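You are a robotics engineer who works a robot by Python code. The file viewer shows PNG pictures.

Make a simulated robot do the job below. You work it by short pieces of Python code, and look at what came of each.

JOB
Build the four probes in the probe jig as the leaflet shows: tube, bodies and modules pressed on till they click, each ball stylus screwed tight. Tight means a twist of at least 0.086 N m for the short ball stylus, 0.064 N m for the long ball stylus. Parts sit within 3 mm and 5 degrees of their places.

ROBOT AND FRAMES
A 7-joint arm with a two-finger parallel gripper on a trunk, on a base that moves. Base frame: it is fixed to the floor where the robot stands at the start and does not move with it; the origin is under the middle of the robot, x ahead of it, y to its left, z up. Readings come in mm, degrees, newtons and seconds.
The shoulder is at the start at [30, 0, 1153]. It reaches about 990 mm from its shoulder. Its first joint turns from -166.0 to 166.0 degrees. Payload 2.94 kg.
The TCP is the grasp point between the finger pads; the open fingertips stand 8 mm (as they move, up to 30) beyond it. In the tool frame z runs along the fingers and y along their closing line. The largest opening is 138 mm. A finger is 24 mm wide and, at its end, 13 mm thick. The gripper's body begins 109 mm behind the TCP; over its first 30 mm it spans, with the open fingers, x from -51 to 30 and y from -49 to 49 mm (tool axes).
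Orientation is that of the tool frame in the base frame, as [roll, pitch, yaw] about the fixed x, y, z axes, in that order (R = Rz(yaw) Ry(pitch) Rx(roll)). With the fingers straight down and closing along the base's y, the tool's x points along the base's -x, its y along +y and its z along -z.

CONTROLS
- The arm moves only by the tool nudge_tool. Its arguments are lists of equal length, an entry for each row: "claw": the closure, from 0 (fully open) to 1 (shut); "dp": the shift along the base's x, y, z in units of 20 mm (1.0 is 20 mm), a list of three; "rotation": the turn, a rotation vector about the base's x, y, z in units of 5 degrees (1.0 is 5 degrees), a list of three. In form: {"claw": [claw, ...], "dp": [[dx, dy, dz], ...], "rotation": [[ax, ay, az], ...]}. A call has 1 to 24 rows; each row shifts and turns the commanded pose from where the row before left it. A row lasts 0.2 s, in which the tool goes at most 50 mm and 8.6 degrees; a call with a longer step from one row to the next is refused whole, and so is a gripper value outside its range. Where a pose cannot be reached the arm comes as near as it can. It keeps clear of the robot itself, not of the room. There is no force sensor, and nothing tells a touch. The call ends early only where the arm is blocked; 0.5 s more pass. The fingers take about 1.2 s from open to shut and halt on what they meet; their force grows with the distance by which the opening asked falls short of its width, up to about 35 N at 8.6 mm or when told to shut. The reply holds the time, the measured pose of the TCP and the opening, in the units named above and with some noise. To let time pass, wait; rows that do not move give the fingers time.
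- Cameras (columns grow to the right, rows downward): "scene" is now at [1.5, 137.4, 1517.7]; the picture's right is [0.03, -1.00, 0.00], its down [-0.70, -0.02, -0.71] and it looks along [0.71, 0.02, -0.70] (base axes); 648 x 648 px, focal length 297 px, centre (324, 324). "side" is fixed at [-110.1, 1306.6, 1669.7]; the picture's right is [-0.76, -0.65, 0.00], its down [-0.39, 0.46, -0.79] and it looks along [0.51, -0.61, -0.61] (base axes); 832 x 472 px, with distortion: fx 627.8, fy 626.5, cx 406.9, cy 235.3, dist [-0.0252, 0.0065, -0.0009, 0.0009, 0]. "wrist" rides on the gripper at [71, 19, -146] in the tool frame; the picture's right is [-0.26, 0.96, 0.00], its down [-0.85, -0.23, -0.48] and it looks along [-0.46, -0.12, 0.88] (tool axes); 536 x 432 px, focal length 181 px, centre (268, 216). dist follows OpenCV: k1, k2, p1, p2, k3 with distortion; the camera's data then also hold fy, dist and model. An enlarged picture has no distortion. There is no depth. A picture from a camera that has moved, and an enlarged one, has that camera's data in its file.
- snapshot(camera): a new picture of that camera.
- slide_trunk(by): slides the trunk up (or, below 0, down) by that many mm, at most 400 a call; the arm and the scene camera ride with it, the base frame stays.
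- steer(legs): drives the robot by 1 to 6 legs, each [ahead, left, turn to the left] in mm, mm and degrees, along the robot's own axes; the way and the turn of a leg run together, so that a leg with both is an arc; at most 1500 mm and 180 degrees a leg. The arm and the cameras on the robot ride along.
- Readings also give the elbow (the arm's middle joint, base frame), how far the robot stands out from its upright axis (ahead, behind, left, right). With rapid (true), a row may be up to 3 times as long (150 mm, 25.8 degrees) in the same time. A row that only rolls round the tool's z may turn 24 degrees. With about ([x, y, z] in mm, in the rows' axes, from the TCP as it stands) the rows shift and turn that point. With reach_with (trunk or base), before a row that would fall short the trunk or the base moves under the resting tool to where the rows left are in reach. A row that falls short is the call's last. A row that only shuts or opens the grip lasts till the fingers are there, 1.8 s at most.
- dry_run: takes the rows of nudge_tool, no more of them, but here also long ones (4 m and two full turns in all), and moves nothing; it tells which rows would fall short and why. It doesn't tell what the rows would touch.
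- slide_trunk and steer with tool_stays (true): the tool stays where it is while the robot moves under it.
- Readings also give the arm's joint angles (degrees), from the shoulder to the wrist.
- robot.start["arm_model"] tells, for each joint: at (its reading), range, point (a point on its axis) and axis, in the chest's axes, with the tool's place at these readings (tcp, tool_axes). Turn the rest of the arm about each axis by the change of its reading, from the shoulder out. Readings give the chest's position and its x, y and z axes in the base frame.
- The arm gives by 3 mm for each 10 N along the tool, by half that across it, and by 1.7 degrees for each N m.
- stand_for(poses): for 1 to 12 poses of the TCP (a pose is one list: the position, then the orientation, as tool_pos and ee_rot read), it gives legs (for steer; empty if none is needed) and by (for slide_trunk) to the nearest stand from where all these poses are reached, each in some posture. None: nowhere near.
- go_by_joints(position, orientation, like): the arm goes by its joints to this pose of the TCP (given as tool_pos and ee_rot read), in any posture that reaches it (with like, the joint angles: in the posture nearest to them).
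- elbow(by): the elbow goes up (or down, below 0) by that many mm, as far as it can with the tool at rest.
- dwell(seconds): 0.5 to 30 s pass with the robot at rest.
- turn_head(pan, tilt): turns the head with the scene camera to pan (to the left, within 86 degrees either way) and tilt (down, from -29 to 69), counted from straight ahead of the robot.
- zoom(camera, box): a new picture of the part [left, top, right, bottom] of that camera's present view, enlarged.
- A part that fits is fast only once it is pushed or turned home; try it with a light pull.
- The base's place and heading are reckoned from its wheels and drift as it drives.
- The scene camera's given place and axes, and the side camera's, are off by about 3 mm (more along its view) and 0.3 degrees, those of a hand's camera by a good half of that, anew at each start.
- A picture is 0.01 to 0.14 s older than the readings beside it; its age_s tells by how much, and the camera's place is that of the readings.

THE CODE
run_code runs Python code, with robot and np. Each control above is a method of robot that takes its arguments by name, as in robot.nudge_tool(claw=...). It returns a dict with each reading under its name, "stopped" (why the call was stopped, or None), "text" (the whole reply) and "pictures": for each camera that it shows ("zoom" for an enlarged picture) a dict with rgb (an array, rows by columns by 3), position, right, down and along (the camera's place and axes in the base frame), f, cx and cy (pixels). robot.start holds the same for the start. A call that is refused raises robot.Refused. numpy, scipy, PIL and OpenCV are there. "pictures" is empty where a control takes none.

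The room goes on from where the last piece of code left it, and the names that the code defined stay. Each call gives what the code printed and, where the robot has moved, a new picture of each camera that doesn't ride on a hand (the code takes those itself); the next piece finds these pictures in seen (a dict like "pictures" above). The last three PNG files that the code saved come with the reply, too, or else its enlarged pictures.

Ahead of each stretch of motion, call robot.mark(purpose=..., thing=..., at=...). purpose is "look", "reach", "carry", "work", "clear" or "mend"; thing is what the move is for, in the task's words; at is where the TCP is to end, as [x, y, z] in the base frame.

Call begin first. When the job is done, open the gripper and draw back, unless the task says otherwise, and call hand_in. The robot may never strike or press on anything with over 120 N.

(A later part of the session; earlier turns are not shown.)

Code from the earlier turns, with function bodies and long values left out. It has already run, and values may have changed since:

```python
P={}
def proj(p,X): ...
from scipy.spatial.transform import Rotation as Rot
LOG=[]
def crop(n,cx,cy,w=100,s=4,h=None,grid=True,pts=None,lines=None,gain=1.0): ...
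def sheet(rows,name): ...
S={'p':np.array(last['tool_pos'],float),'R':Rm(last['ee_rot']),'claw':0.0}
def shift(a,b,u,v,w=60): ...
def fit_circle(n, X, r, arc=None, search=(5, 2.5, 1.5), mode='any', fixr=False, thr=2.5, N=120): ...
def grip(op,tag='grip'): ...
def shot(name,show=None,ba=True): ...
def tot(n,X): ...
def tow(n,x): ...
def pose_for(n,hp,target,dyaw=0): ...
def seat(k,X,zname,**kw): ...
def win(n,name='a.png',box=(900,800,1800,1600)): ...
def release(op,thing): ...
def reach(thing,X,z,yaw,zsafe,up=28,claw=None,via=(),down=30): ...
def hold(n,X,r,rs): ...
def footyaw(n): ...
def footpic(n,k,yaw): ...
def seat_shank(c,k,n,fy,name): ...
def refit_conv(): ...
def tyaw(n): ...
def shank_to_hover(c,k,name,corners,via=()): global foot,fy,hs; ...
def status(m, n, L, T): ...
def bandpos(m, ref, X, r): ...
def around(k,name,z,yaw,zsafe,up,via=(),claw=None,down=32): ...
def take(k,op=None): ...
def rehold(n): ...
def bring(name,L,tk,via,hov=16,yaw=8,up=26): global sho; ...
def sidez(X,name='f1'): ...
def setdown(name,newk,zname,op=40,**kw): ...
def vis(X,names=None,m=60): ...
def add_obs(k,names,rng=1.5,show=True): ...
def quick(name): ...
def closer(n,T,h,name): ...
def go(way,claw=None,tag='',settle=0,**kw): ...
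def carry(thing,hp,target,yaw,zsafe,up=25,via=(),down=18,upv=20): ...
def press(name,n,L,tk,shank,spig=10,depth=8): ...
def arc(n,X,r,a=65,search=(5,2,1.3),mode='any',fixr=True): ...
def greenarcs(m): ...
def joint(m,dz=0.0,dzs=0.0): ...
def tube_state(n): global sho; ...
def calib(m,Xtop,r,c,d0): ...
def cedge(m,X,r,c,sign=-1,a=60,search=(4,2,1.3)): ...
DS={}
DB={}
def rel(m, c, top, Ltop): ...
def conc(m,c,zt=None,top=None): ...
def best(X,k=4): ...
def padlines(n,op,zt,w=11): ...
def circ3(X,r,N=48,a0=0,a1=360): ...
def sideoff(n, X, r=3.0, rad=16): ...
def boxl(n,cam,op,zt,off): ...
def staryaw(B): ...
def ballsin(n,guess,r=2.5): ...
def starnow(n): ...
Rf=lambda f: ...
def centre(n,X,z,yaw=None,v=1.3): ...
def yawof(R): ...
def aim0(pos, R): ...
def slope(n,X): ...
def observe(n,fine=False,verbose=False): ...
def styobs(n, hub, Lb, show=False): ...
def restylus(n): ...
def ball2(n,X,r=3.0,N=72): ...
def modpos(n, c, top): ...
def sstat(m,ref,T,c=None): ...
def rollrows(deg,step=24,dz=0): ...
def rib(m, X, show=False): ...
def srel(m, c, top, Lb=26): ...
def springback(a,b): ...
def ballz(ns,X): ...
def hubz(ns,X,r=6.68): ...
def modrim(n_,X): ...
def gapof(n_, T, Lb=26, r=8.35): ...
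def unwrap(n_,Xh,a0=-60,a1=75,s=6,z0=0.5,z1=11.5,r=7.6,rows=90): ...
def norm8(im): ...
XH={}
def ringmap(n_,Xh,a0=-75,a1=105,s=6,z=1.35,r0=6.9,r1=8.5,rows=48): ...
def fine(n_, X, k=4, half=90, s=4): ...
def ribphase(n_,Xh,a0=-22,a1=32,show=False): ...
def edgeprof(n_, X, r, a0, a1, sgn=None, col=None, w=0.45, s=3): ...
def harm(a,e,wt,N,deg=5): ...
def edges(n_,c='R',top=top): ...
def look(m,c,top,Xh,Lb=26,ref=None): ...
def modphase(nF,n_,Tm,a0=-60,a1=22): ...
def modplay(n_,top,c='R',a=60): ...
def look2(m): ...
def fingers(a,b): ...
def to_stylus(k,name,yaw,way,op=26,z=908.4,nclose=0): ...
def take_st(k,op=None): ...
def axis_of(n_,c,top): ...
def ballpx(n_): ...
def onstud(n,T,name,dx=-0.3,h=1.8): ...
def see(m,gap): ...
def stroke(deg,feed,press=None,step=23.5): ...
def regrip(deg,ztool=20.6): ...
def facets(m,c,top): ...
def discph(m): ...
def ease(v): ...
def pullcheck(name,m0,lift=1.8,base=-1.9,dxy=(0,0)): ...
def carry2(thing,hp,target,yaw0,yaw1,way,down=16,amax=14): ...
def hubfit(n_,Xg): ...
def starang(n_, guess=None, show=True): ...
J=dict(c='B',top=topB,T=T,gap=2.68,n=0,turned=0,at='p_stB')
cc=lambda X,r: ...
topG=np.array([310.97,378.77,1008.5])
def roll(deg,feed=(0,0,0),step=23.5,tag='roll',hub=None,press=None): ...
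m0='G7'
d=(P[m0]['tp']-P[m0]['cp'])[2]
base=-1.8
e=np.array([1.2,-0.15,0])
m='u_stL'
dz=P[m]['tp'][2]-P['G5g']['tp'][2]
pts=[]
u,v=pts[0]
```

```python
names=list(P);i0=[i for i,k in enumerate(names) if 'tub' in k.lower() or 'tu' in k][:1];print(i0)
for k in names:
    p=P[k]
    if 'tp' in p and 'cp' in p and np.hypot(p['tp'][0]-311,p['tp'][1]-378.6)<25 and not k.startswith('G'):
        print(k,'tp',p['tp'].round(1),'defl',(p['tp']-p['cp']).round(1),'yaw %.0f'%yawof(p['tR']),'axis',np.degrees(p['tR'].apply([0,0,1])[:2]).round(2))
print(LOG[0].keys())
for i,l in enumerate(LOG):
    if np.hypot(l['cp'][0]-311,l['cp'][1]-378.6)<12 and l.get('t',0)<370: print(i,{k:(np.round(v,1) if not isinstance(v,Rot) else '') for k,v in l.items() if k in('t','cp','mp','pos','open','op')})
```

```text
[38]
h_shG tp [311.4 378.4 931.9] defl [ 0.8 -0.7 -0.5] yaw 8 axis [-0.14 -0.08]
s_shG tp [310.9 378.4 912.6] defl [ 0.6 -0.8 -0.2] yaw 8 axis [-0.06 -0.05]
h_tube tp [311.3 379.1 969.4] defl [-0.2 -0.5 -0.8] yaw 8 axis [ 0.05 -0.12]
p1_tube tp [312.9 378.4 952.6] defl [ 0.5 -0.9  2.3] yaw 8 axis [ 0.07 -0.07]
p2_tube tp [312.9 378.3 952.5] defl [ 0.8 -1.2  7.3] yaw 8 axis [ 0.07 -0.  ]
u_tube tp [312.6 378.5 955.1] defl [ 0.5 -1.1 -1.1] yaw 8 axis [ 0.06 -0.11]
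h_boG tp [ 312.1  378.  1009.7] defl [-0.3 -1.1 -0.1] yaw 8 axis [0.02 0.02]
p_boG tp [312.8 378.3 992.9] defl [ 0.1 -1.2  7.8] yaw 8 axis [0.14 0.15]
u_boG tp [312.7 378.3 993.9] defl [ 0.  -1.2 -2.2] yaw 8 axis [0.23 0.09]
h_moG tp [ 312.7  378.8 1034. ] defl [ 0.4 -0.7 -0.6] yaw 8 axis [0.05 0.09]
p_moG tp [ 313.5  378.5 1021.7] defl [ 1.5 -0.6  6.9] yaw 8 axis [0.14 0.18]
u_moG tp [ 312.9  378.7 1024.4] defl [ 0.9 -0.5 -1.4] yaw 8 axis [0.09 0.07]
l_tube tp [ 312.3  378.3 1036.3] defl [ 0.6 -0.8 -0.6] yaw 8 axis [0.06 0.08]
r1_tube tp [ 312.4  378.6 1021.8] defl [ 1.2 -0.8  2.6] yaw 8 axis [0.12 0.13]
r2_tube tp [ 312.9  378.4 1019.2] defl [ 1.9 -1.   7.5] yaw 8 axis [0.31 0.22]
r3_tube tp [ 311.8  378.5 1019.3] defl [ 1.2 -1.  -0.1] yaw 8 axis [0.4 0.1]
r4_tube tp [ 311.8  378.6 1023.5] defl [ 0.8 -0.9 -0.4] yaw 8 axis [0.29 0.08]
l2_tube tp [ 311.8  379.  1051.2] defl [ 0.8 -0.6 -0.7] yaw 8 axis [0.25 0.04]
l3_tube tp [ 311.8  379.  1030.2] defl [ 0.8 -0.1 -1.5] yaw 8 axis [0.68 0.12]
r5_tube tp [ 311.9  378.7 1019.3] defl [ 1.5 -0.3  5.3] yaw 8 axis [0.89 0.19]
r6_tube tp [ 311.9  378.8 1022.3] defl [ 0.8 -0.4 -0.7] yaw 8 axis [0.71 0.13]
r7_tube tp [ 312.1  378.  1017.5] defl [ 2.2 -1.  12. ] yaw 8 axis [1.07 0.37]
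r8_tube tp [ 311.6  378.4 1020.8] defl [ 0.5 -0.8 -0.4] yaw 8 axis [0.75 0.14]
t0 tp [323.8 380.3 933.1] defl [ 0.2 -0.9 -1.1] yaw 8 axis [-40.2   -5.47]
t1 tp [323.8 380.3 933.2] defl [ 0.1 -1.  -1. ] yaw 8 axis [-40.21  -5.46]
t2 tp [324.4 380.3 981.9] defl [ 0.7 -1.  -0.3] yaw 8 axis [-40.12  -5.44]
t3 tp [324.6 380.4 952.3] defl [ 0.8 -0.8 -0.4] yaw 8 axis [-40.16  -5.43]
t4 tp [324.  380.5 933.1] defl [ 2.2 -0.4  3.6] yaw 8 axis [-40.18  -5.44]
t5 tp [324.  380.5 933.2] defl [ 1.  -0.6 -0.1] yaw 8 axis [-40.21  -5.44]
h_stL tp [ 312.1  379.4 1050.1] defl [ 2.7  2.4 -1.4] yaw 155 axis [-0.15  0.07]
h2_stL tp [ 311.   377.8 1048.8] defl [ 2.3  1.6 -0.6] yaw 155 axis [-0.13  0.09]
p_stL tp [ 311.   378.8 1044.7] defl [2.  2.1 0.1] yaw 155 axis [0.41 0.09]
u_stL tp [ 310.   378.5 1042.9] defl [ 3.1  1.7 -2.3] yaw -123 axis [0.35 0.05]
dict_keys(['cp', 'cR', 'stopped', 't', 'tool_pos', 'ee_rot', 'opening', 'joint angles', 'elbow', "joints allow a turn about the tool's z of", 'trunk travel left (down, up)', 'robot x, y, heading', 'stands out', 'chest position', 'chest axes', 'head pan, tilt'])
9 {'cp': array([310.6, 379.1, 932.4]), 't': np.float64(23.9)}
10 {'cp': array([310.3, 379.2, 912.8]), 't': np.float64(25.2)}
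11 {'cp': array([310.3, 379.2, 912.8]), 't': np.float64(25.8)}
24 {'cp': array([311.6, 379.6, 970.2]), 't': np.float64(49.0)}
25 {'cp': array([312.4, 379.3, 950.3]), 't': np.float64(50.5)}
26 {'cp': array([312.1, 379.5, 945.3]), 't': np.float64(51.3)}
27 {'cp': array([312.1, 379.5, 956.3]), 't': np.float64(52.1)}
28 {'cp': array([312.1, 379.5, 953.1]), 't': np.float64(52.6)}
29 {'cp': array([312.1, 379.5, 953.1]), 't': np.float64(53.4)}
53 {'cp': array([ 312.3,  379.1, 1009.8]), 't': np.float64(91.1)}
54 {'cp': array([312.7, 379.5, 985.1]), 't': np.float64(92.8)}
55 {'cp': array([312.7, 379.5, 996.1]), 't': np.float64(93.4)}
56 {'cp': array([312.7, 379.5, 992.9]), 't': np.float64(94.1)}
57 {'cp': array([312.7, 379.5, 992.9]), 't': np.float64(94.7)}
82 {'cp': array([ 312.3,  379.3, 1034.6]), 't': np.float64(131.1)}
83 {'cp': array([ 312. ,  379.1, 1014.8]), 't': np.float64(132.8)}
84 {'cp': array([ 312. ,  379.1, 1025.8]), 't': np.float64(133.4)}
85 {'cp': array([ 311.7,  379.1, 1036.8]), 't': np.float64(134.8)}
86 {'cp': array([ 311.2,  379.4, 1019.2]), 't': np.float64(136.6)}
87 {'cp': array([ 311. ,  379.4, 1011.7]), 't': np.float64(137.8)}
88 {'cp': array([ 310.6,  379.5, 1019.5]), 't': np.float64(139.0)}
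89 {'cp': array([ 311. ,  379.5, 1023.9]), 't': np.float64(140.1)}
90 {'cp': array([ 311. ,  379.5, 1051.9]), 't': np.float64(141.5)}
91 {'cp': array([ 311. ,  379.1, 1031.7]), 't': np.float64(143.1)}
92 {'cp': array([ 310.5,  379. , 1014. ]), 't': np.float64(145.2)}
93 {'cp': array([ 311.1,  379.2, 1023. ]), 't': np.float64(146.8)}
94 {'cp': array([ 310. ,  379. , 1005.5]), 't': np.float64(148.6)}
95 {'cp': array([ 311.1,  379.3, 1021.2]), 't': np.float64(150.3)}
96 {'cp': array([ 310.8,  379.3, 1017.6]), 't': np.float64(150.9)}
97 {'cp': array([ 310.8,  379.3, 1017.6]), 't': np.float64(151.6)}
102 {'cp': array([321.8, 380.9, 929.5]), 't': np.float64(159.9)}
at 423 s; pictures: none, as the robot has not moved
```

```python
robot.mark(purpose='mend',thing='lift the green tube clear of its catch in the shank',at=[310.7,378.5,1051.5])
go([(S['p']+[0.5,0,8.8],None,3.0)],tag='lift')
def gstack(m,dz):
    p=P[m];top=topG+[0,0,dz]
    b=cedge(m,top-[0,0,19.1+DB['G']],12.7,'G',search=(5,2,1.3));s=cedge(m,topG-[0,0,57.1+DS['G']],14.9,'G',search=(5,2,1.3))
    k=fit_circle(m,np.r_[b['X'][:2],top[2]-19.4],11.7,arc=(-60,60),search=(2.5,1.5,1.2),fixr=True,N=240,thr=2)
    h=hubfit(m,tow(m,[-0.1,0.12,20.3]));s0=s['X'][:2]
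    sl=(k['X']-b['X'])[:2]/(k['X']-b['X'])[2];foot=b['X'][:2]+sl*(902+dz-b['X'][2])
    print(m,'rel. to the shank: hub',(h[:2]-s0).round(2),'body top',(k['X'][:2]-s0).round(2),'band',(b['X'][:2]-s0).round(2),'foot',(foot-s0).round(2),'| shank',(s0-topG[:2]).round(2),'tp',p['tp'].round(2),'defl',(p['tp']-p['cp']).round(2),'axis',np.degrees(p['tR'].apply([0,0,1])[:2]).round(2))
for m,dz in [('G5b',0),('G5g',0),('G6',0),('G7',0),('u_stL',1.2)]: gstack(m,dz)
m='l_G';shot(m);dz=P[m]['tp'][2]-1041.6;print(dz);gstack(m,dz)
sidez(topG-[0,0,62],'f1');print('shank',shift('sp','f1',int(pts[0][0]),int(pts[0][1]),14))
u,v=pts[0];sheet([[crop('sp',u-15,v-40,140,6),crop('f1',u-15,v-40,140,6)]],'b.png')
```

```text
lift t 423.7 pos [311.6, 378.7, 1051.5] rot [179.8, -0.2, 57.1] open 14.6 | meas-cmd [ 4.18  1.95 -2.42] [-0.02 -0.38  0.38] | q [-3.8, 0.9, -0.5, 127.0, 0.1, 51.9, 126.0] chest [-57.3, 359.8, 1153.2]
G5b rel. to the shank: hub [-0.01  0.31] body top [-0.13  0.45] band [-0.17  0.36] foot [-0.23  0.18] | shank [-0.12 -0.41] tp [ 311.03  378.68 1041.75] defl [ 3.81  1.91 -1.85] axis [-0.1   0.16]
G5g rel. to the shank: hub [0.17 0.35] body top [-0.05  0.44] band [-0.09  0.35] foot [-0.17  0.18] | shank [-0.12 -0.41] tp [ 310.91  378.65 1041.82] defl [ 3.69  1.88 -1.77] axis [-0.14  0.16]
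G6 rel. to the shank: hub [0.56 0.19] body top [0.54 0.37] band [0.42 0.3 ] foot [0.2  0.18] | shank [-0.14 -0.43] tp [ 311.12  378.55 1041.61] defl [4.65 1.68 6.71] axis [0.31 0.16]
G7 rel. to the shank: hub [0.41 0.06] body top [0.52 0.22] band [0.43 0.16] foot [0.25 0.05] | shank [-0.11 -0.42] tp [ 310.94  378.55 1041.42] defl [5.22 1.65 9.92] axis [0.83 0.05]
u_stL rel. to the shank: hub [-0.56 -0.1 ] body top [-0.69  0.06] band [-0.6   0.04] foot [-0.45 -0.  ] | shank [-0.21 -0.32] tp [ 310.04  378.49 1042.85] defl [ 3.12  1.74 -2.27] axis [0.35 0.05]
l_G nobs 12 tp [ 311.17  378.44 1052.13] -cmd [ 3.75  1.69 -1.79] [-0.01 -0.33  0.37] -read [-0.43 -0.26  0.63] sd [0.15 0.16 0.16] | 
10.526969328559971
l_G rel. to the shank: hub [ 0.49 -0.06] body top [0.33 0.13] band [0.23 0.12] foot [0.06 0.1 ] | shank [-0.18 -0.41] tp [ 311.17  378.44 1052.13] defl [ 3.75  1.69 -1.79] axis [0.23 0.07]
shank [-0.03 -0.02]
at 424 s; pictures: scene, side, f1.png, b.png
```

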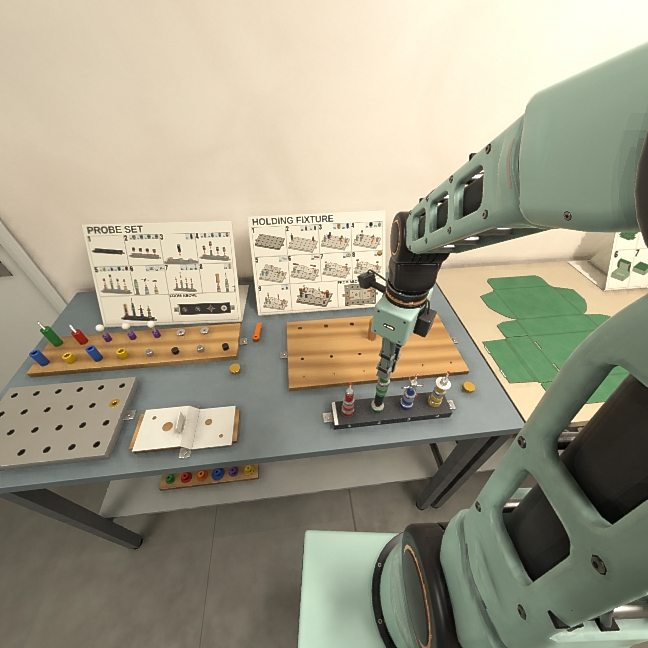

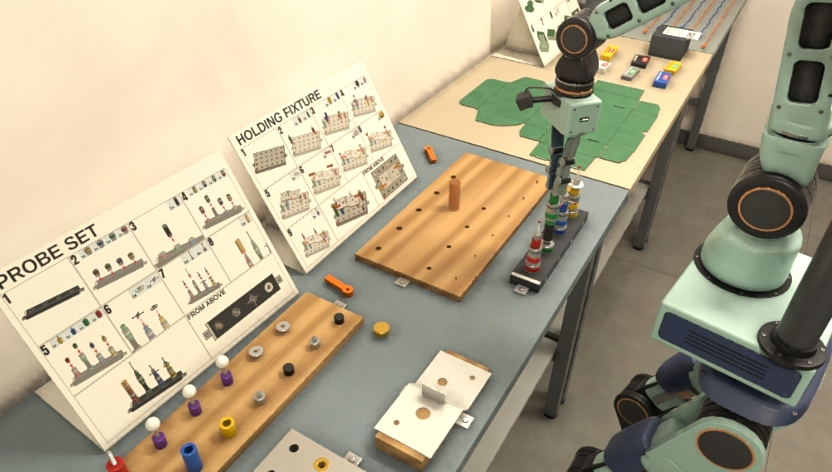

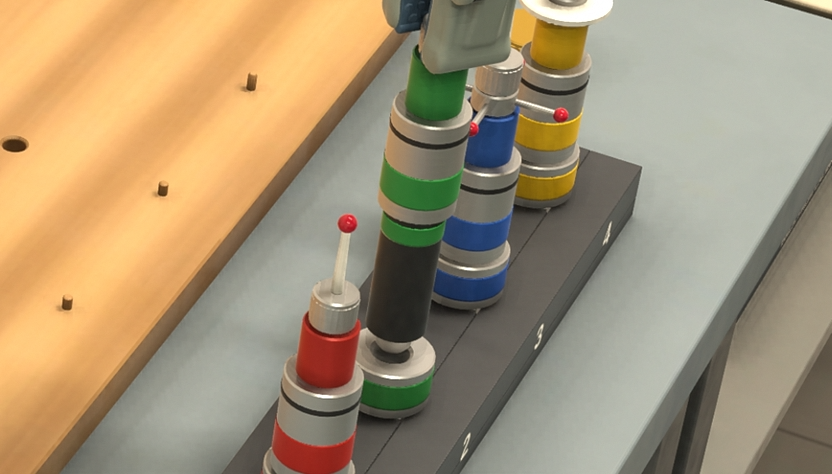

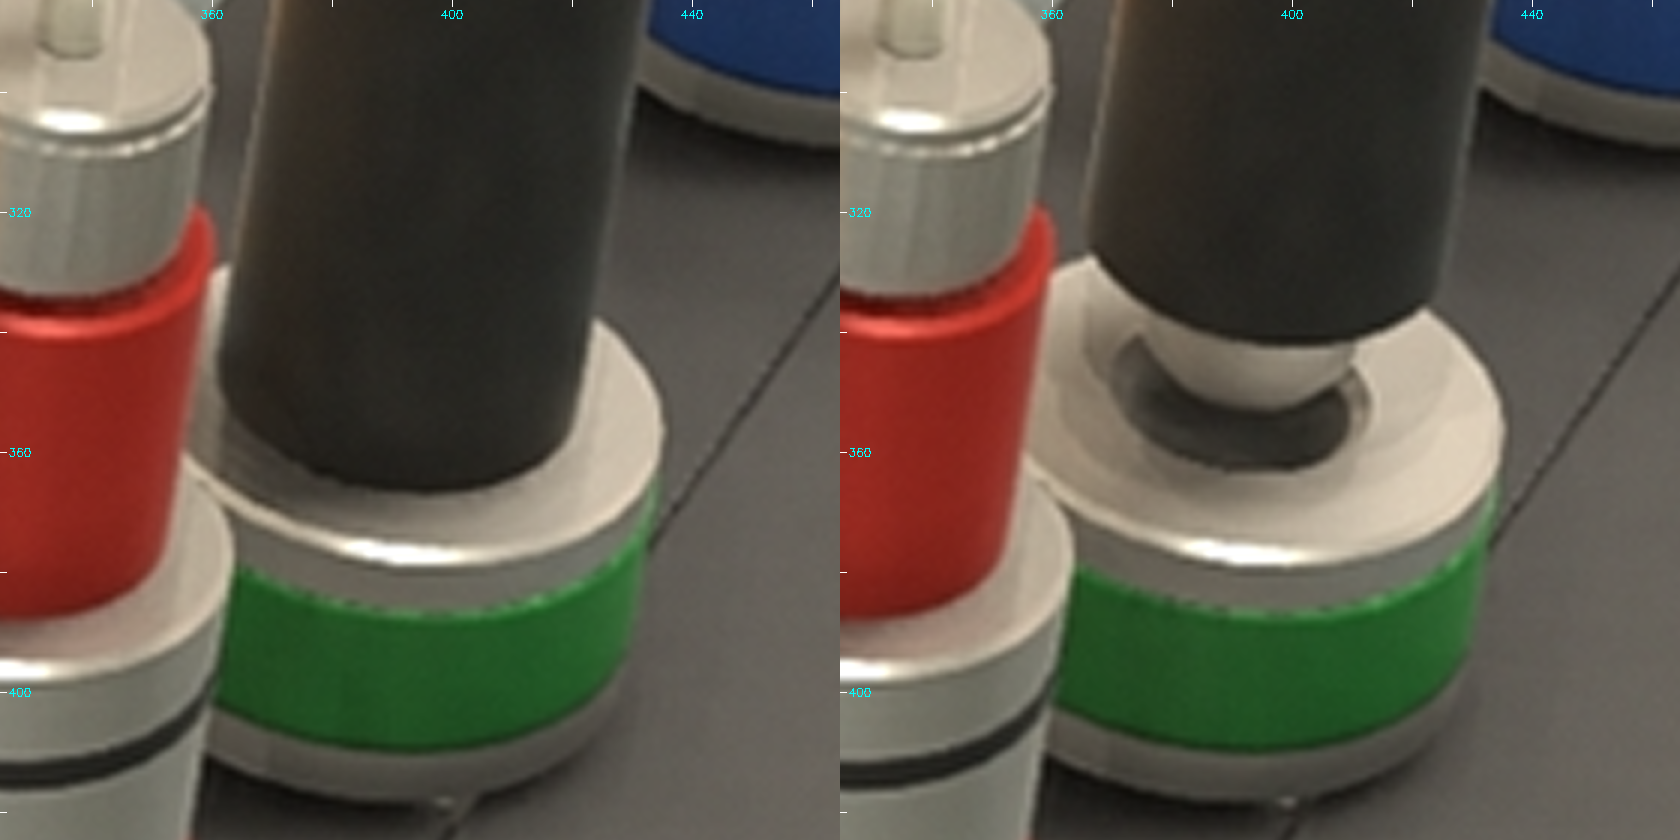

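```python
robot.mark(purpose='mend',thing='press the green tube home in its shank',at=[310.7,378.5,1041.6])
z0=1041.7+1.6   # command at which it just reaches the seat
go([(np.r_[S['p'][:2]+[-0.4,0.1],z0+2.5],None,3.0),(np.r_[S['p'][:2]+[-0.55,0.1],z0-1.5],None,1.3)],tag='in')
m='r_G1';shot(m);dz=P[m]['tp'][2]-1041.6;print(dz);gstack(m,dz)
sidez(topG-[0,0,62],'f1');print('shank',shift('sp','f1',int(pts[0][0]),int(pts[0][1]),14),'tube',shift('sp','f1',int(pts[1][0]),int(pts[1][1]),14),'foot',shift('sp','f1',395,362,12))
u,v=pts[0];sheet([[crop('sp',u-15,v-40,140,6),crop('f1',u-15,v-40,140,6)]],'b.png')
```

```text
in t 425.4 pos [310.4, 378.6, 1041.5] rot [179.7, -0.2, 57.1] open 14.6 | meas-cmd [ 3.53  1.75 -0.3 ] [-0.08 -0.46  0.38] | q [-3.9, 1.8, -0.5, 128.1, 0.1, 49.8, 126.0] chest [-57.6, 359.8, 1153.2]
r_G1 nobs 11 tp [ 310.27  378.5  1041.69] -cmd [ 3.4   1.65 -0.11] [-0.03 -0.42  0.37] -read [-0.13 -0.1   0.19] sd [0.19 0.15 0.16] | 
0.09285116246292091
r_G1 rel. to the shank: hub [-0.33 -0.06] body top [-0.45  0.12] band [-0.44  0.09] foot [-0.42  0.03] | shank [-0.23 -0.35] tp [ 310.27  378.5  1041.69] defl [ 3.4   1.65 -0.11] axis [0.32 0.05]
shank [0.32 0.02] tube [2.39 1.  ] foot [1.96 0.72]
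at 425 s; pictures: scene, side, f1.png, b.png
```

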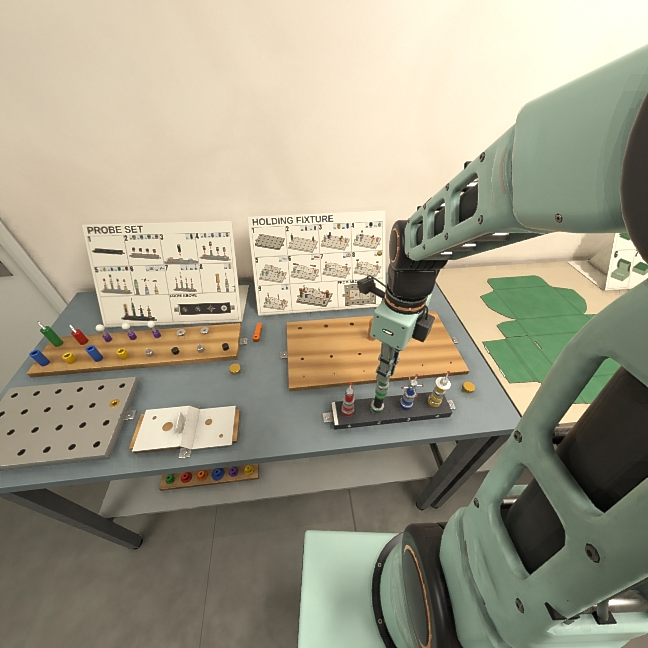

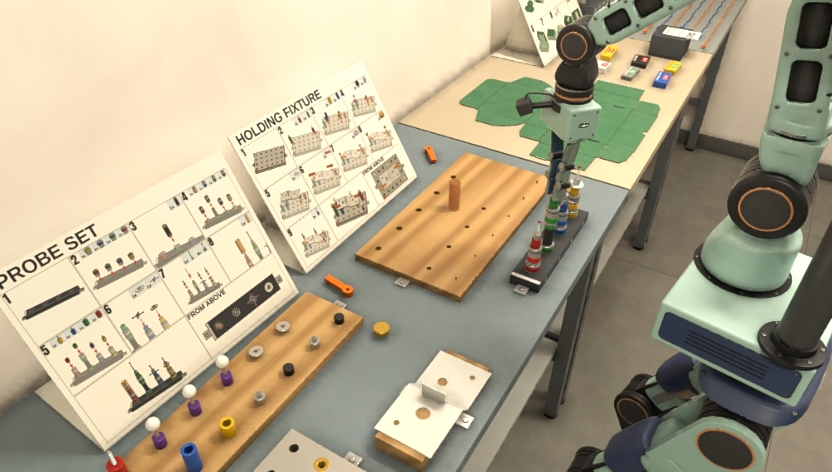

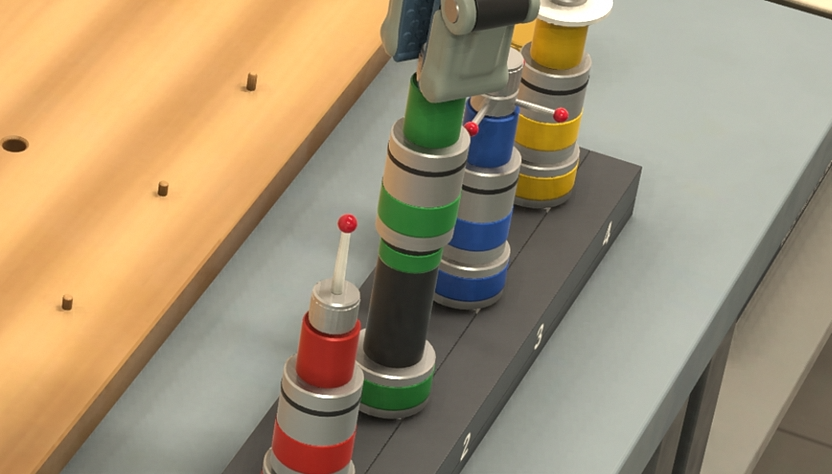

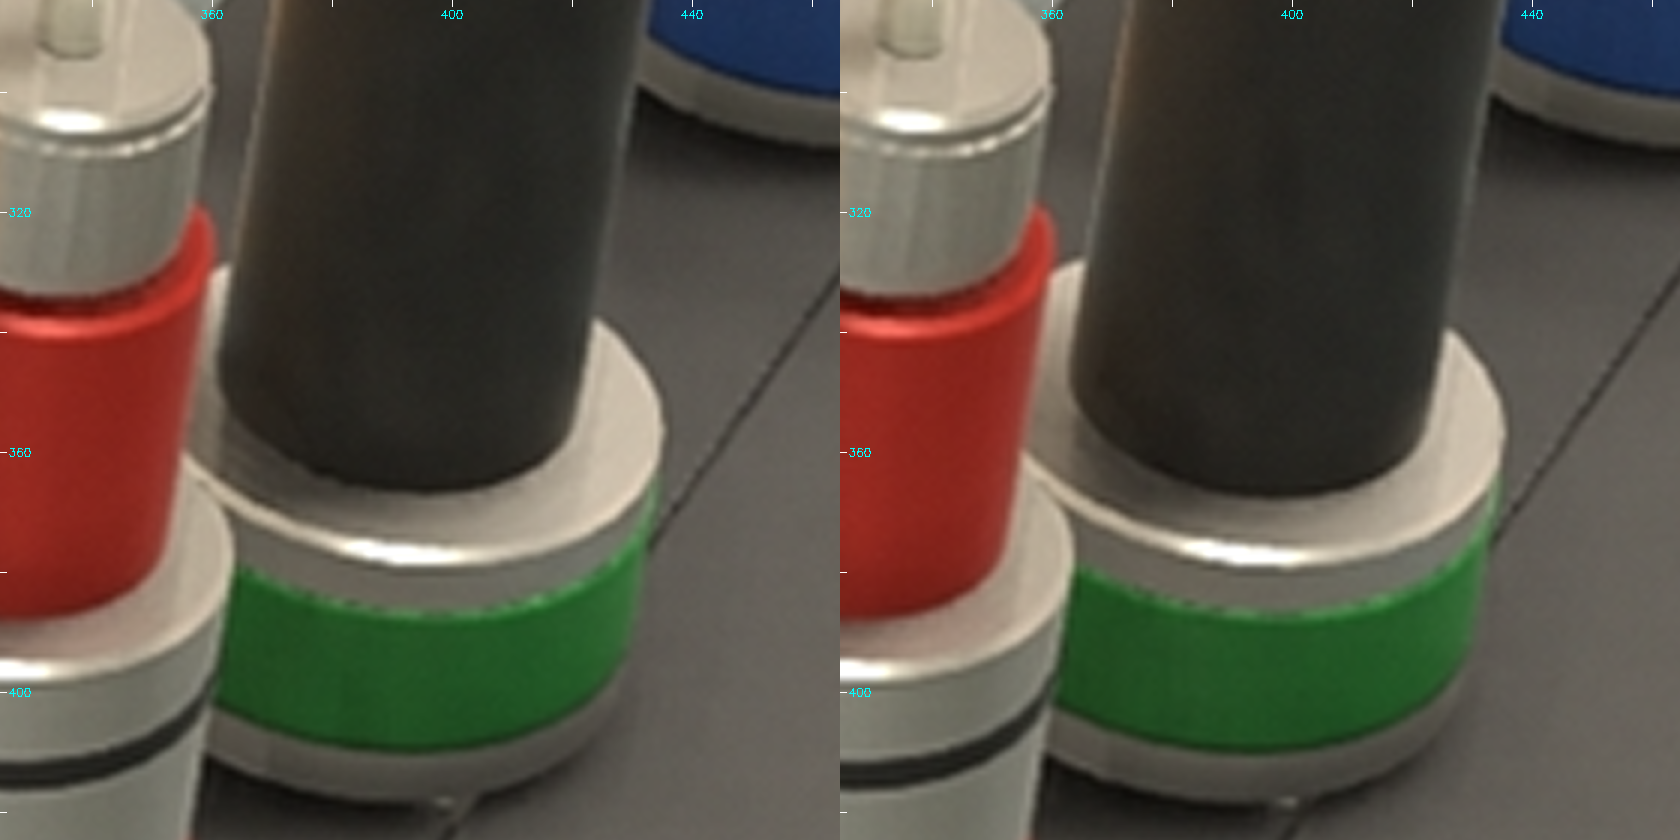

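```python
def gs2(m,dz=0):
    top=topG+[0,0,dz]
    try:
        b=cedge(m,top-[0,0,19.1+DB['G']],12.7,'G',search=(5,2,1.3));s=cedge(m,topG-[0,0,57.1+DS['G']],14.9,'G',search=(5,2,1.3))
        k=fit_circle(m,np.r_[b['X'][:2],top[2]-19.4],11.7,arc=(-60,60),search=(2.5,1.5,1.2),fixr=True,N=240,thr=2);s0=s['X'][:2]
        f_=fit_circle(m,np.r_[s0,901.45+dz],10.0,arc=(-110,110),search=(4,2,1.2),fixr=True,N=240,thr=4)
        t_=fit_circle(m,np.r_[s0,901.45],14.2,arc=(-110,110),search=(2,1.5,1.2),fixr=True,N=240,thr=2)
        print('%-8s'%m,'body top',(k['X'][:2]-s0).round(2),'band',(b['X'][:2]-s0).round(2),'foot',(f_['X'][:2]-s0).round(2),round(f_['frac'],2),'shank top',(t_['X'][:2]-s0).round(2),round(t_['frac'],2),'| shank',(s0-topG[:2]).round(2),'yaw %.0f'%yawof(P[m]['tR']))
    except Exception as e: print(m,'fail',e)
for m in ['h_moG','p_moG','r1_tube','r2_tube','r3_tube','r5_tube','r7_tube','h_stL','h2_stL','p_stL','G1','G1o','G1b','G1g','G2','G2o','G2b','G2g','G3','G3o','G3b','G3g','G4','G4o','G4b','G4g','G5','G5b','G5g','G6','G7','r_G1']: gs2(m)
X=np.r_[topG[:2],901.45]
sheet([[crop(q,*proj(P[q],X),150,3) for q in ['p_moG','r1_tube','h_stL','r_G1']],[crop(q,*proj(P[q],X),330,450/330) for q in ['o_stL','t0','t1','t5']]],'b.png')
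```

```text
h_moG    body top [-0.21  0.06] band [-0.1   0.07] foot [0.1  0.08] 0.71 shank top [0.17 0.31] 0.77 | shank [ 0.13 -0.51] yaw 8
p_moG    body top [0.8  0.13] band [0.52 0.13] foot [0.17 0.09] 0.73 shank top [-0.4   0.35] 0.82 | shank [ 0.24 -0.48] yaw 8
r1_tube  body top [0.23 0.05] band [0.06 0.07] foot [-0.1   0.07] 0.73 shank top [-0.44  0.33] 0.83 | shank [-0.37 -0.32] yaw 8
r2_tube  body top [ 0.62 -0.07] band [ 0.33 -0.01] foot [-0.04  0.08] 0.75 shank top [-0.41  0.34] 0.82 | shank [-0.28 -0.36] yaw 8
r3_tube  body top [-0.27 -0.05] band [-0.28 -0.02] foot [-0.16  0.02] 0.73 shank top [0.17 0.3 ] 0.75 | shank [-0.45 -0.36] yaw 8
r5_tube  body top [0.07 0.16] band [0.07 0.14] foot [0.18 0.1 ] 0.73 shank top [0.21 0.3 ] 0.77 | shank [-0.42 -0.35] yaw 8
r7_tube  body top [ 0.2  -0.42] band [ 0.06 -0.22] foot [-0.06  0.12] 0.75 shank top [0.06 0.38] 0.73 | shank [-0.36 -0.4 ] yaw 8
h_stL    body top [ 0.24 -0.1 ] band [ 0.14 -0.06] foot [-0.02  0.1 ] 0.87 shank top [ 0.6  -0.18] 0.87 | shank [-0.25  0.02] yaw 155
h2_stL   body top [ 0.21 -0.18] band [ 0.13 -0.11] foot [-0.04  0.07] 0.86 shank top [ 0.57 -0.22] 0.84 | shank [-0.24 -0.02] yaw 155
p_stL    body top [0.17 0.13] band [0.09 0.07] foot [-0.03  0.1 ] 0.86 shank top [ 0.55 -0.22] 0.83 | shank [ 0.08 -0.12] yaw 155
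G1       body top [ 1.22 -0.02] band [0.83 0.01] foot [0.04 0.14] 0.84 shank top [-0.    0.37] 0.82 | shank [ 0.09 -0.4 ] yaw -165
G1o      body top [0.27 0.11] band [0.17 0.09] foot [-0.06  0.16] 0.8 shank top [-0.09  0.41] 0.84 | shank [ 0.   -0.47] yaw -165
G1b      body top [ 0.21 -0.16] band [ 0.12 -0.11] foot [-0.06  0.07] 0.86 shank top [ 0.54 -0.22] 0.83 | shank [ 0.03 -0.26] yaw 155
G1g      body top [ 0.38 -0.02] band [ 0.22 -0.03] foot [-0.02  0.09] 0.86 shank top [ 0.57 -0.23] 0.79 | shank [ 0.03 -0.23] yaw 155
G2       body top [0.54 0.71] band [0.35 0.51] foot [-0.05  0.21] 0.86 shank top [-0.08  0.45] 0.77 | shank [-0.12 -0.4 ] yaw -164
G2o      body top [ 0.71 -1.3 ] band [ 0.46 -0.85] foot [-0.03 -0.01] 0.8 shank top [0.46 0.27] 0.78 | shank [-0.16 -0.66] yaw -164
G2b      body top [ 0.24 -0.15] band [ 0.13 -0.12] foot [-0.04  0.08] 0.87 shank top [ 0.58 -0.18] 0.88 | shank [-0.23 -0.25] yaw 155
G2g      body top [0.37 0.1 ] band [0.21 0.05] foot [-0.03  0.08] 0.86 shank top [ 0.57 -0.22] 0.82 | shank [-0.19 -0.15] yaw 155
G3       body top [0.26 0.09] band [0.17 0.09] foot [-0.08  0.13] 0.84 shank top [0.54 0.28] 0.82 | shank [-0.17 -0.46] yaw -164
G3o      body top [0.2  0.16] band [0.13 0.1 ] foot [-0.08  0.11] 0.83 shank top [0.55 0.28] 0.88 | shank [-0.16 -0.35] yaw -164
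G3b      body top [ 0.19 -0.13] band [ 0.1  -0.09] foot [-0.05  0.1 ] 0.87 shank top [ 0.54 -0.21] 0.83 | shank [-0.16 -0.27] yaw 155
G3g      body top [0.39 0.25] band [0.24 0.16] foot [-0.02  0.13] 0.86 shank top [ 0.57 -0.18] 0.79 | shank [-0.16 -0.27] yaw 155
G4       body top [0.94 0.19] band [0.62 0.15] foot [0.01 0.16] 0.86 shank top [-0.03  0.42] 0.81 | shank [-0.11 -0.46] yaw -164
G4o      body top [0.27 0.15] band [0.18 0.12] foot [-0.07  0.13] 0.86 shank top [-0.06  0.41] 0.76 | shank [-0.19 -0.45] yaw -164
G4b      body top [ 0.09 -0.22] band [ 0.03 -0.16] foot [-0.04  0.07] 0.87 shank top [ 0.3  -0.49] 0.82 | shank [-0.1  -0.24] yaw 121
G4g      body top [ 0.08 -0.29] band [ 0.01 -0.21] foot [-0.02  0.07] 0.87 shank top [ 0.32 -0.49] 0.85 | shank [-0.13 -0.28] yaw 121
G5       body top [0.38 0.53] band [0.3  0.44] foot [0.23 0.24] 0.86 shank top [ 0.   -0.25] 0.73 | shank [-0.08 -0.35] yaw -69
G5b      body top [-0.13  0.45] band [-0.17  0.36] foot [-0.17  0.17] 0.88 shank top [-0.01 -0.23] 0.73 | shank [-0.12 -0.41] yaw -72
G5g      body top [-0.05  0.44] band [-0.09  0.35] foot [-0.12  0.16] 0.84 shank top [ 0.02 -0.23] 0.74 | shank [-0.12 -0.41] yaw -72
G6       body top [0.54 0.37] band [0.42 0.3 ] foot [0.2  0.14] 0.88 shank top [-0.05 -0.2 ] 0.73 | shank [-0.14 -0.43] yaw -102
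G7       body top [0.52 0.22] band [0.43 0.16] foot [0.21 0.06] 0.77 shank top [-0.11 -0.2 ] 0.67 | shank [-0.11 -0.42] yaw -122
r_G1     body top [-0.48  0.1 ] band [-0.46  0.07] foot [-0.49  0.03] 0.83 shank top [-0.19 -0.15] 0.68 | shank [-0.23 -0.35] yaw -123
at 425 s; pictures: b.png
```

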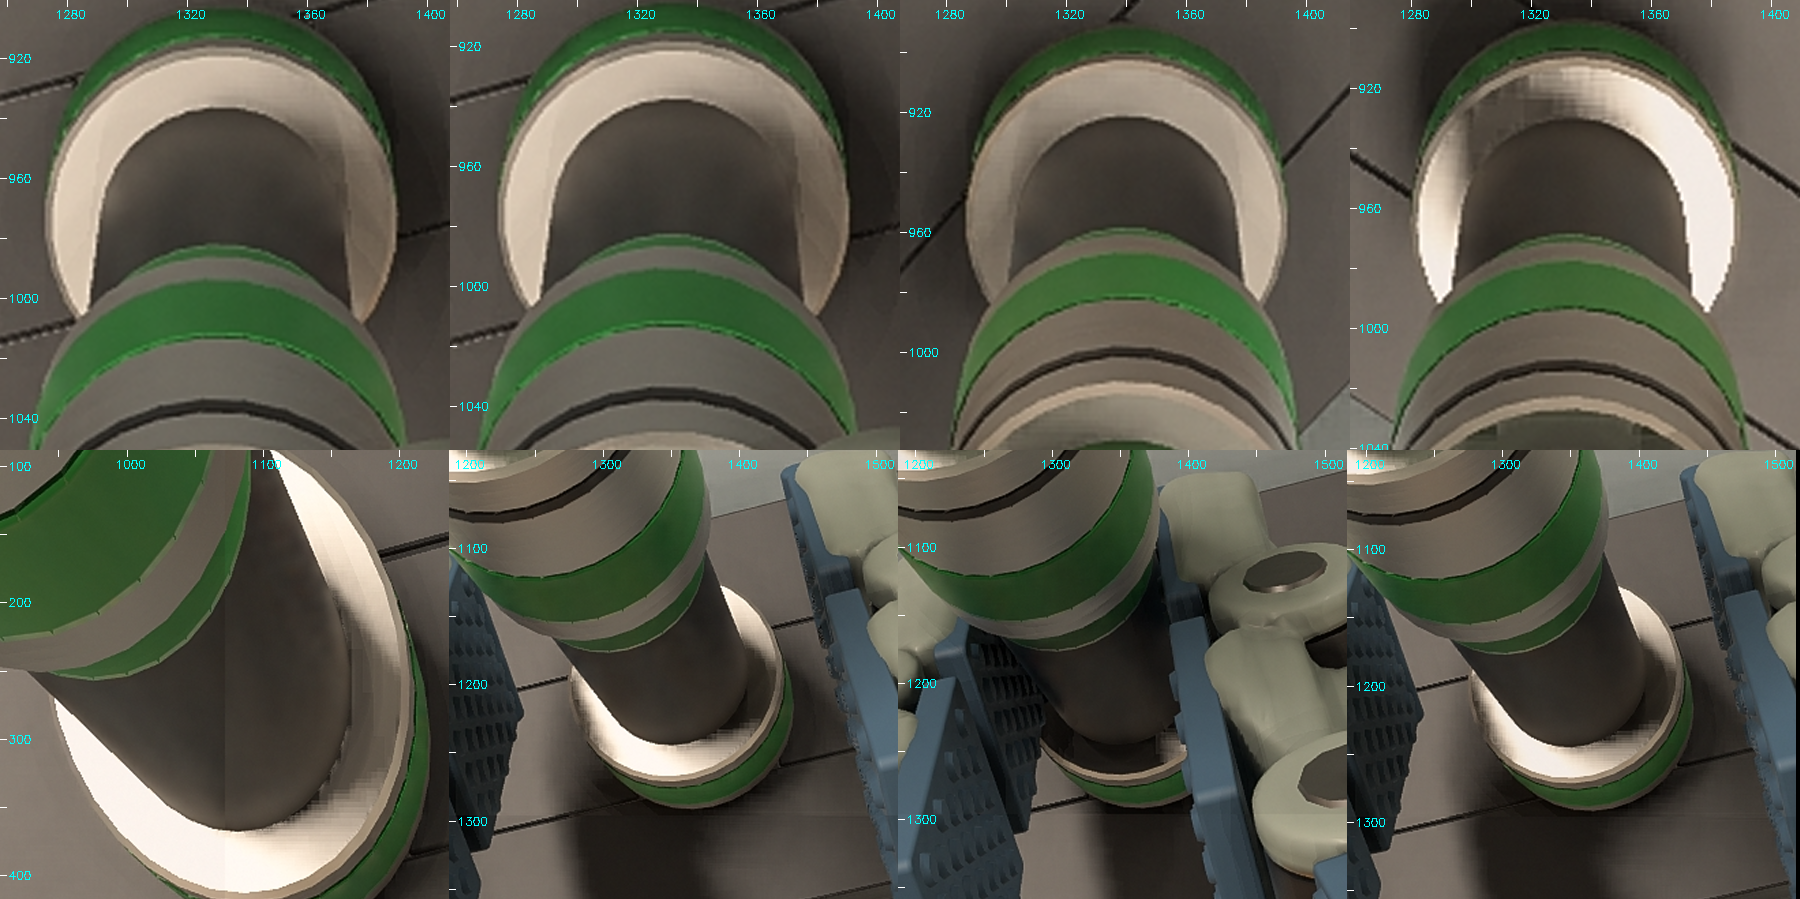

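```python
def ft(m,dz=0,sdz=0,arc=70):
    s=cedge(m,topG-[0,0,57.1+DS['G']-sdz],14.9,'G',search=(5,2,1.3));s0=s['X'][:2]
    f_=fit_circle(m,np.r_[s0,901.45+dz],10.0,arc=(-arc,arc),search=(5,2,1.2),fixr=True,N=240,thr=4)
    print('%-8s'%m,'foot',(f_['X'][:2]-s0).round(2),round(f_['frac'],2),'shank',(s0-topG[:2]).round(2),round(s['frac'],2));return s,f_
out=[]
for m,dz in [('t0',0),('t1',0),('t4',0),('t5',0),('o_stL',0),('p1_tube',0),('p2_tube',0),('h_boG',0),('p_boG',0),('h_moG',0),('p_moG',0),('r5_tube',0),('r7_tube',0)]:
    try: s,f_=ft(m,dz);out.append((m,s,f_))
    except Exception as e: print(m,e)
a=np.radians(np.arange(0,360,8));cc=lambda m,X,r:[proj(P[m],X+r*np.array([np.cos(t),np.sin(t),0])) for t in a]
sheet([[crop(m,*proj(P[m],s['X']),170,2.6,pts=cc(m,s['X'],14.9)+cc(m,f_['X'],10)) for m,s,f_ in out[:4]],[crop(m,*proj(P[m],np.r_[topG[:2],z]),340,1.3) for m,z in [('t2',940),('t3',915),('r8_tube',900),('r6_tube',900)]]],'b.png')
for i in range(84,110): l=LOG[i];print(i,round(l['t'],1),l['cp'].round(1),l['tool_pos'],l['opening'])
```

```text
t0       foot [-0.17  0.29] 0.73 shank [-0.36 -0.34] 0.86
t1       foot [-0.14 -0.31] 0.42 shank [-0.38  0.06] 0.51
t4       foot [-0.16 -0.36] 0.48 shank [-0.13  0.35] 0.5
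t5       foot [-0.19  0.02] 0.73 shank [-0.1  -0.08] 0.84
o_stL    foot [-0.04  0.  ] 0.8 shank [-0.21 -0.05] 0.92
p1_tube  foot [ 0.2  -0.01] 0.85 shank [ 0.09 -0.58] 0.9
p2_tube  foot [ 0.21 -0.02] 0.85 shank [ 0.11 -0.59] 0.89
h_boG    foot [0.13 0.04] 0.89 shank [ 0.15 -0.51] 0.9
p_boG    foot [0.18 0.02] 0.91 shank [ 0.17 -0.49] 0.9
h_moG    foot [0.1  0.07] 0.86 shank [ 0.13 -0.51] 0.86
p_moG    foot [0.16 0.1 ] 0.85 shank [ 0.24 -0.48] 0.88
r5_tube  foot [0.18 0.11] 0.86 shank [-0.42 -0.35] 0.88
r7_tube  foot [-0.06  0.12] 0.87 shank [-0.36 -0.4 ] 0.9
84 133.4 [ 312.   379.1 1025.8] [313.7, 378.5, 1024.4] 18.0
85 134.8 [ 311.7  379.1 1036.8] [311.4, 379.3, 1035.7] 18.0
86 136.6 [ 311.2  379.4 1019.2] [312.7, 378.7, 1021.5] 18.0
87 137.8 [ 311.   379.4 1011.7] [313.3, 377.7, 1019.8] 18.0
88 139.0 [ 310.6  379.5 1019.5] [311.4, 378.4, 1019.3] 18.0
89 140.1 [ 311.   379.5 1023.9] [311.4, 378.3, 1023.9] 18.0
90 141.5 [ 311.   379.5 1051.9] [311.0, 379.5, 1051.6] 18.0
91 143.1 [ 311.   379.1 1031.7] [311.6, 379.7, 1030.7] 18.0
92 145.2 [ 310.5  379.  1014. ] [310.9, 377.8, 1018.7] 18.0
93 146.8 [ 311.1  379.2 1023. ] [312.1, 379.2, 1022.4] 18.0
94 148.6 [ 310.   379.  1005.5] [311.5, 378.3, 1017.0] 18.0
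95 150.3 [ 311.1  379.3 1021.2] [310.4, 378.1, 1019.6] 18.0
96 150.9 [ 310.8  379.3 1017.6] [311.8, 379.2, 1019.5] 18.0
97 151.6 [ 310.8  379.3 1017.6] [311.0, 381.0, 1017.3] 39.5
98 154.1 [323.6 381.2 934.2] [322.7, 380.9, 933.2] 39.5
99 154.9 [323.6 381.2 934.2] [322.7, 380.9, 933.3] 20.0
100 156.5 [323.6 381.2 982.2] [322.2, 379.9, 981.5] 20.0
101 158.0 [323.7 381.2 952.8] [324.2, 379.9, 952.2] 20.0
102 159.9 [321.8 380.9 929.5] [324.2, 380.8, 932.9] 20.0
103 160.5 [323.  381.  933.3] [324.2, 380.8, 932.9] 20.0
104 161.3 [323.  381.  933.3] [324.2, 380.8, 932.9] 39.7
105 164.6 [528.5 497.  907.8] [529.8, 497.6, 906.9] 39.7
106 165.2 [527.4 496.8 906.5] [527.7, 497.2, 906.0] 39.7
107 166.3 [527.4 496.8 906.5] [527.9, 496.3, 905.7] 27.2
108 169.8 [ 320.7  309.7 1006.9] [321.5, 308.9, 1005.9] 26.4
109 171.6 [320.2 309.7 990.5] [320.6, 309.3, 988.9] 26.4
at 425 s; pictures: b.png
```

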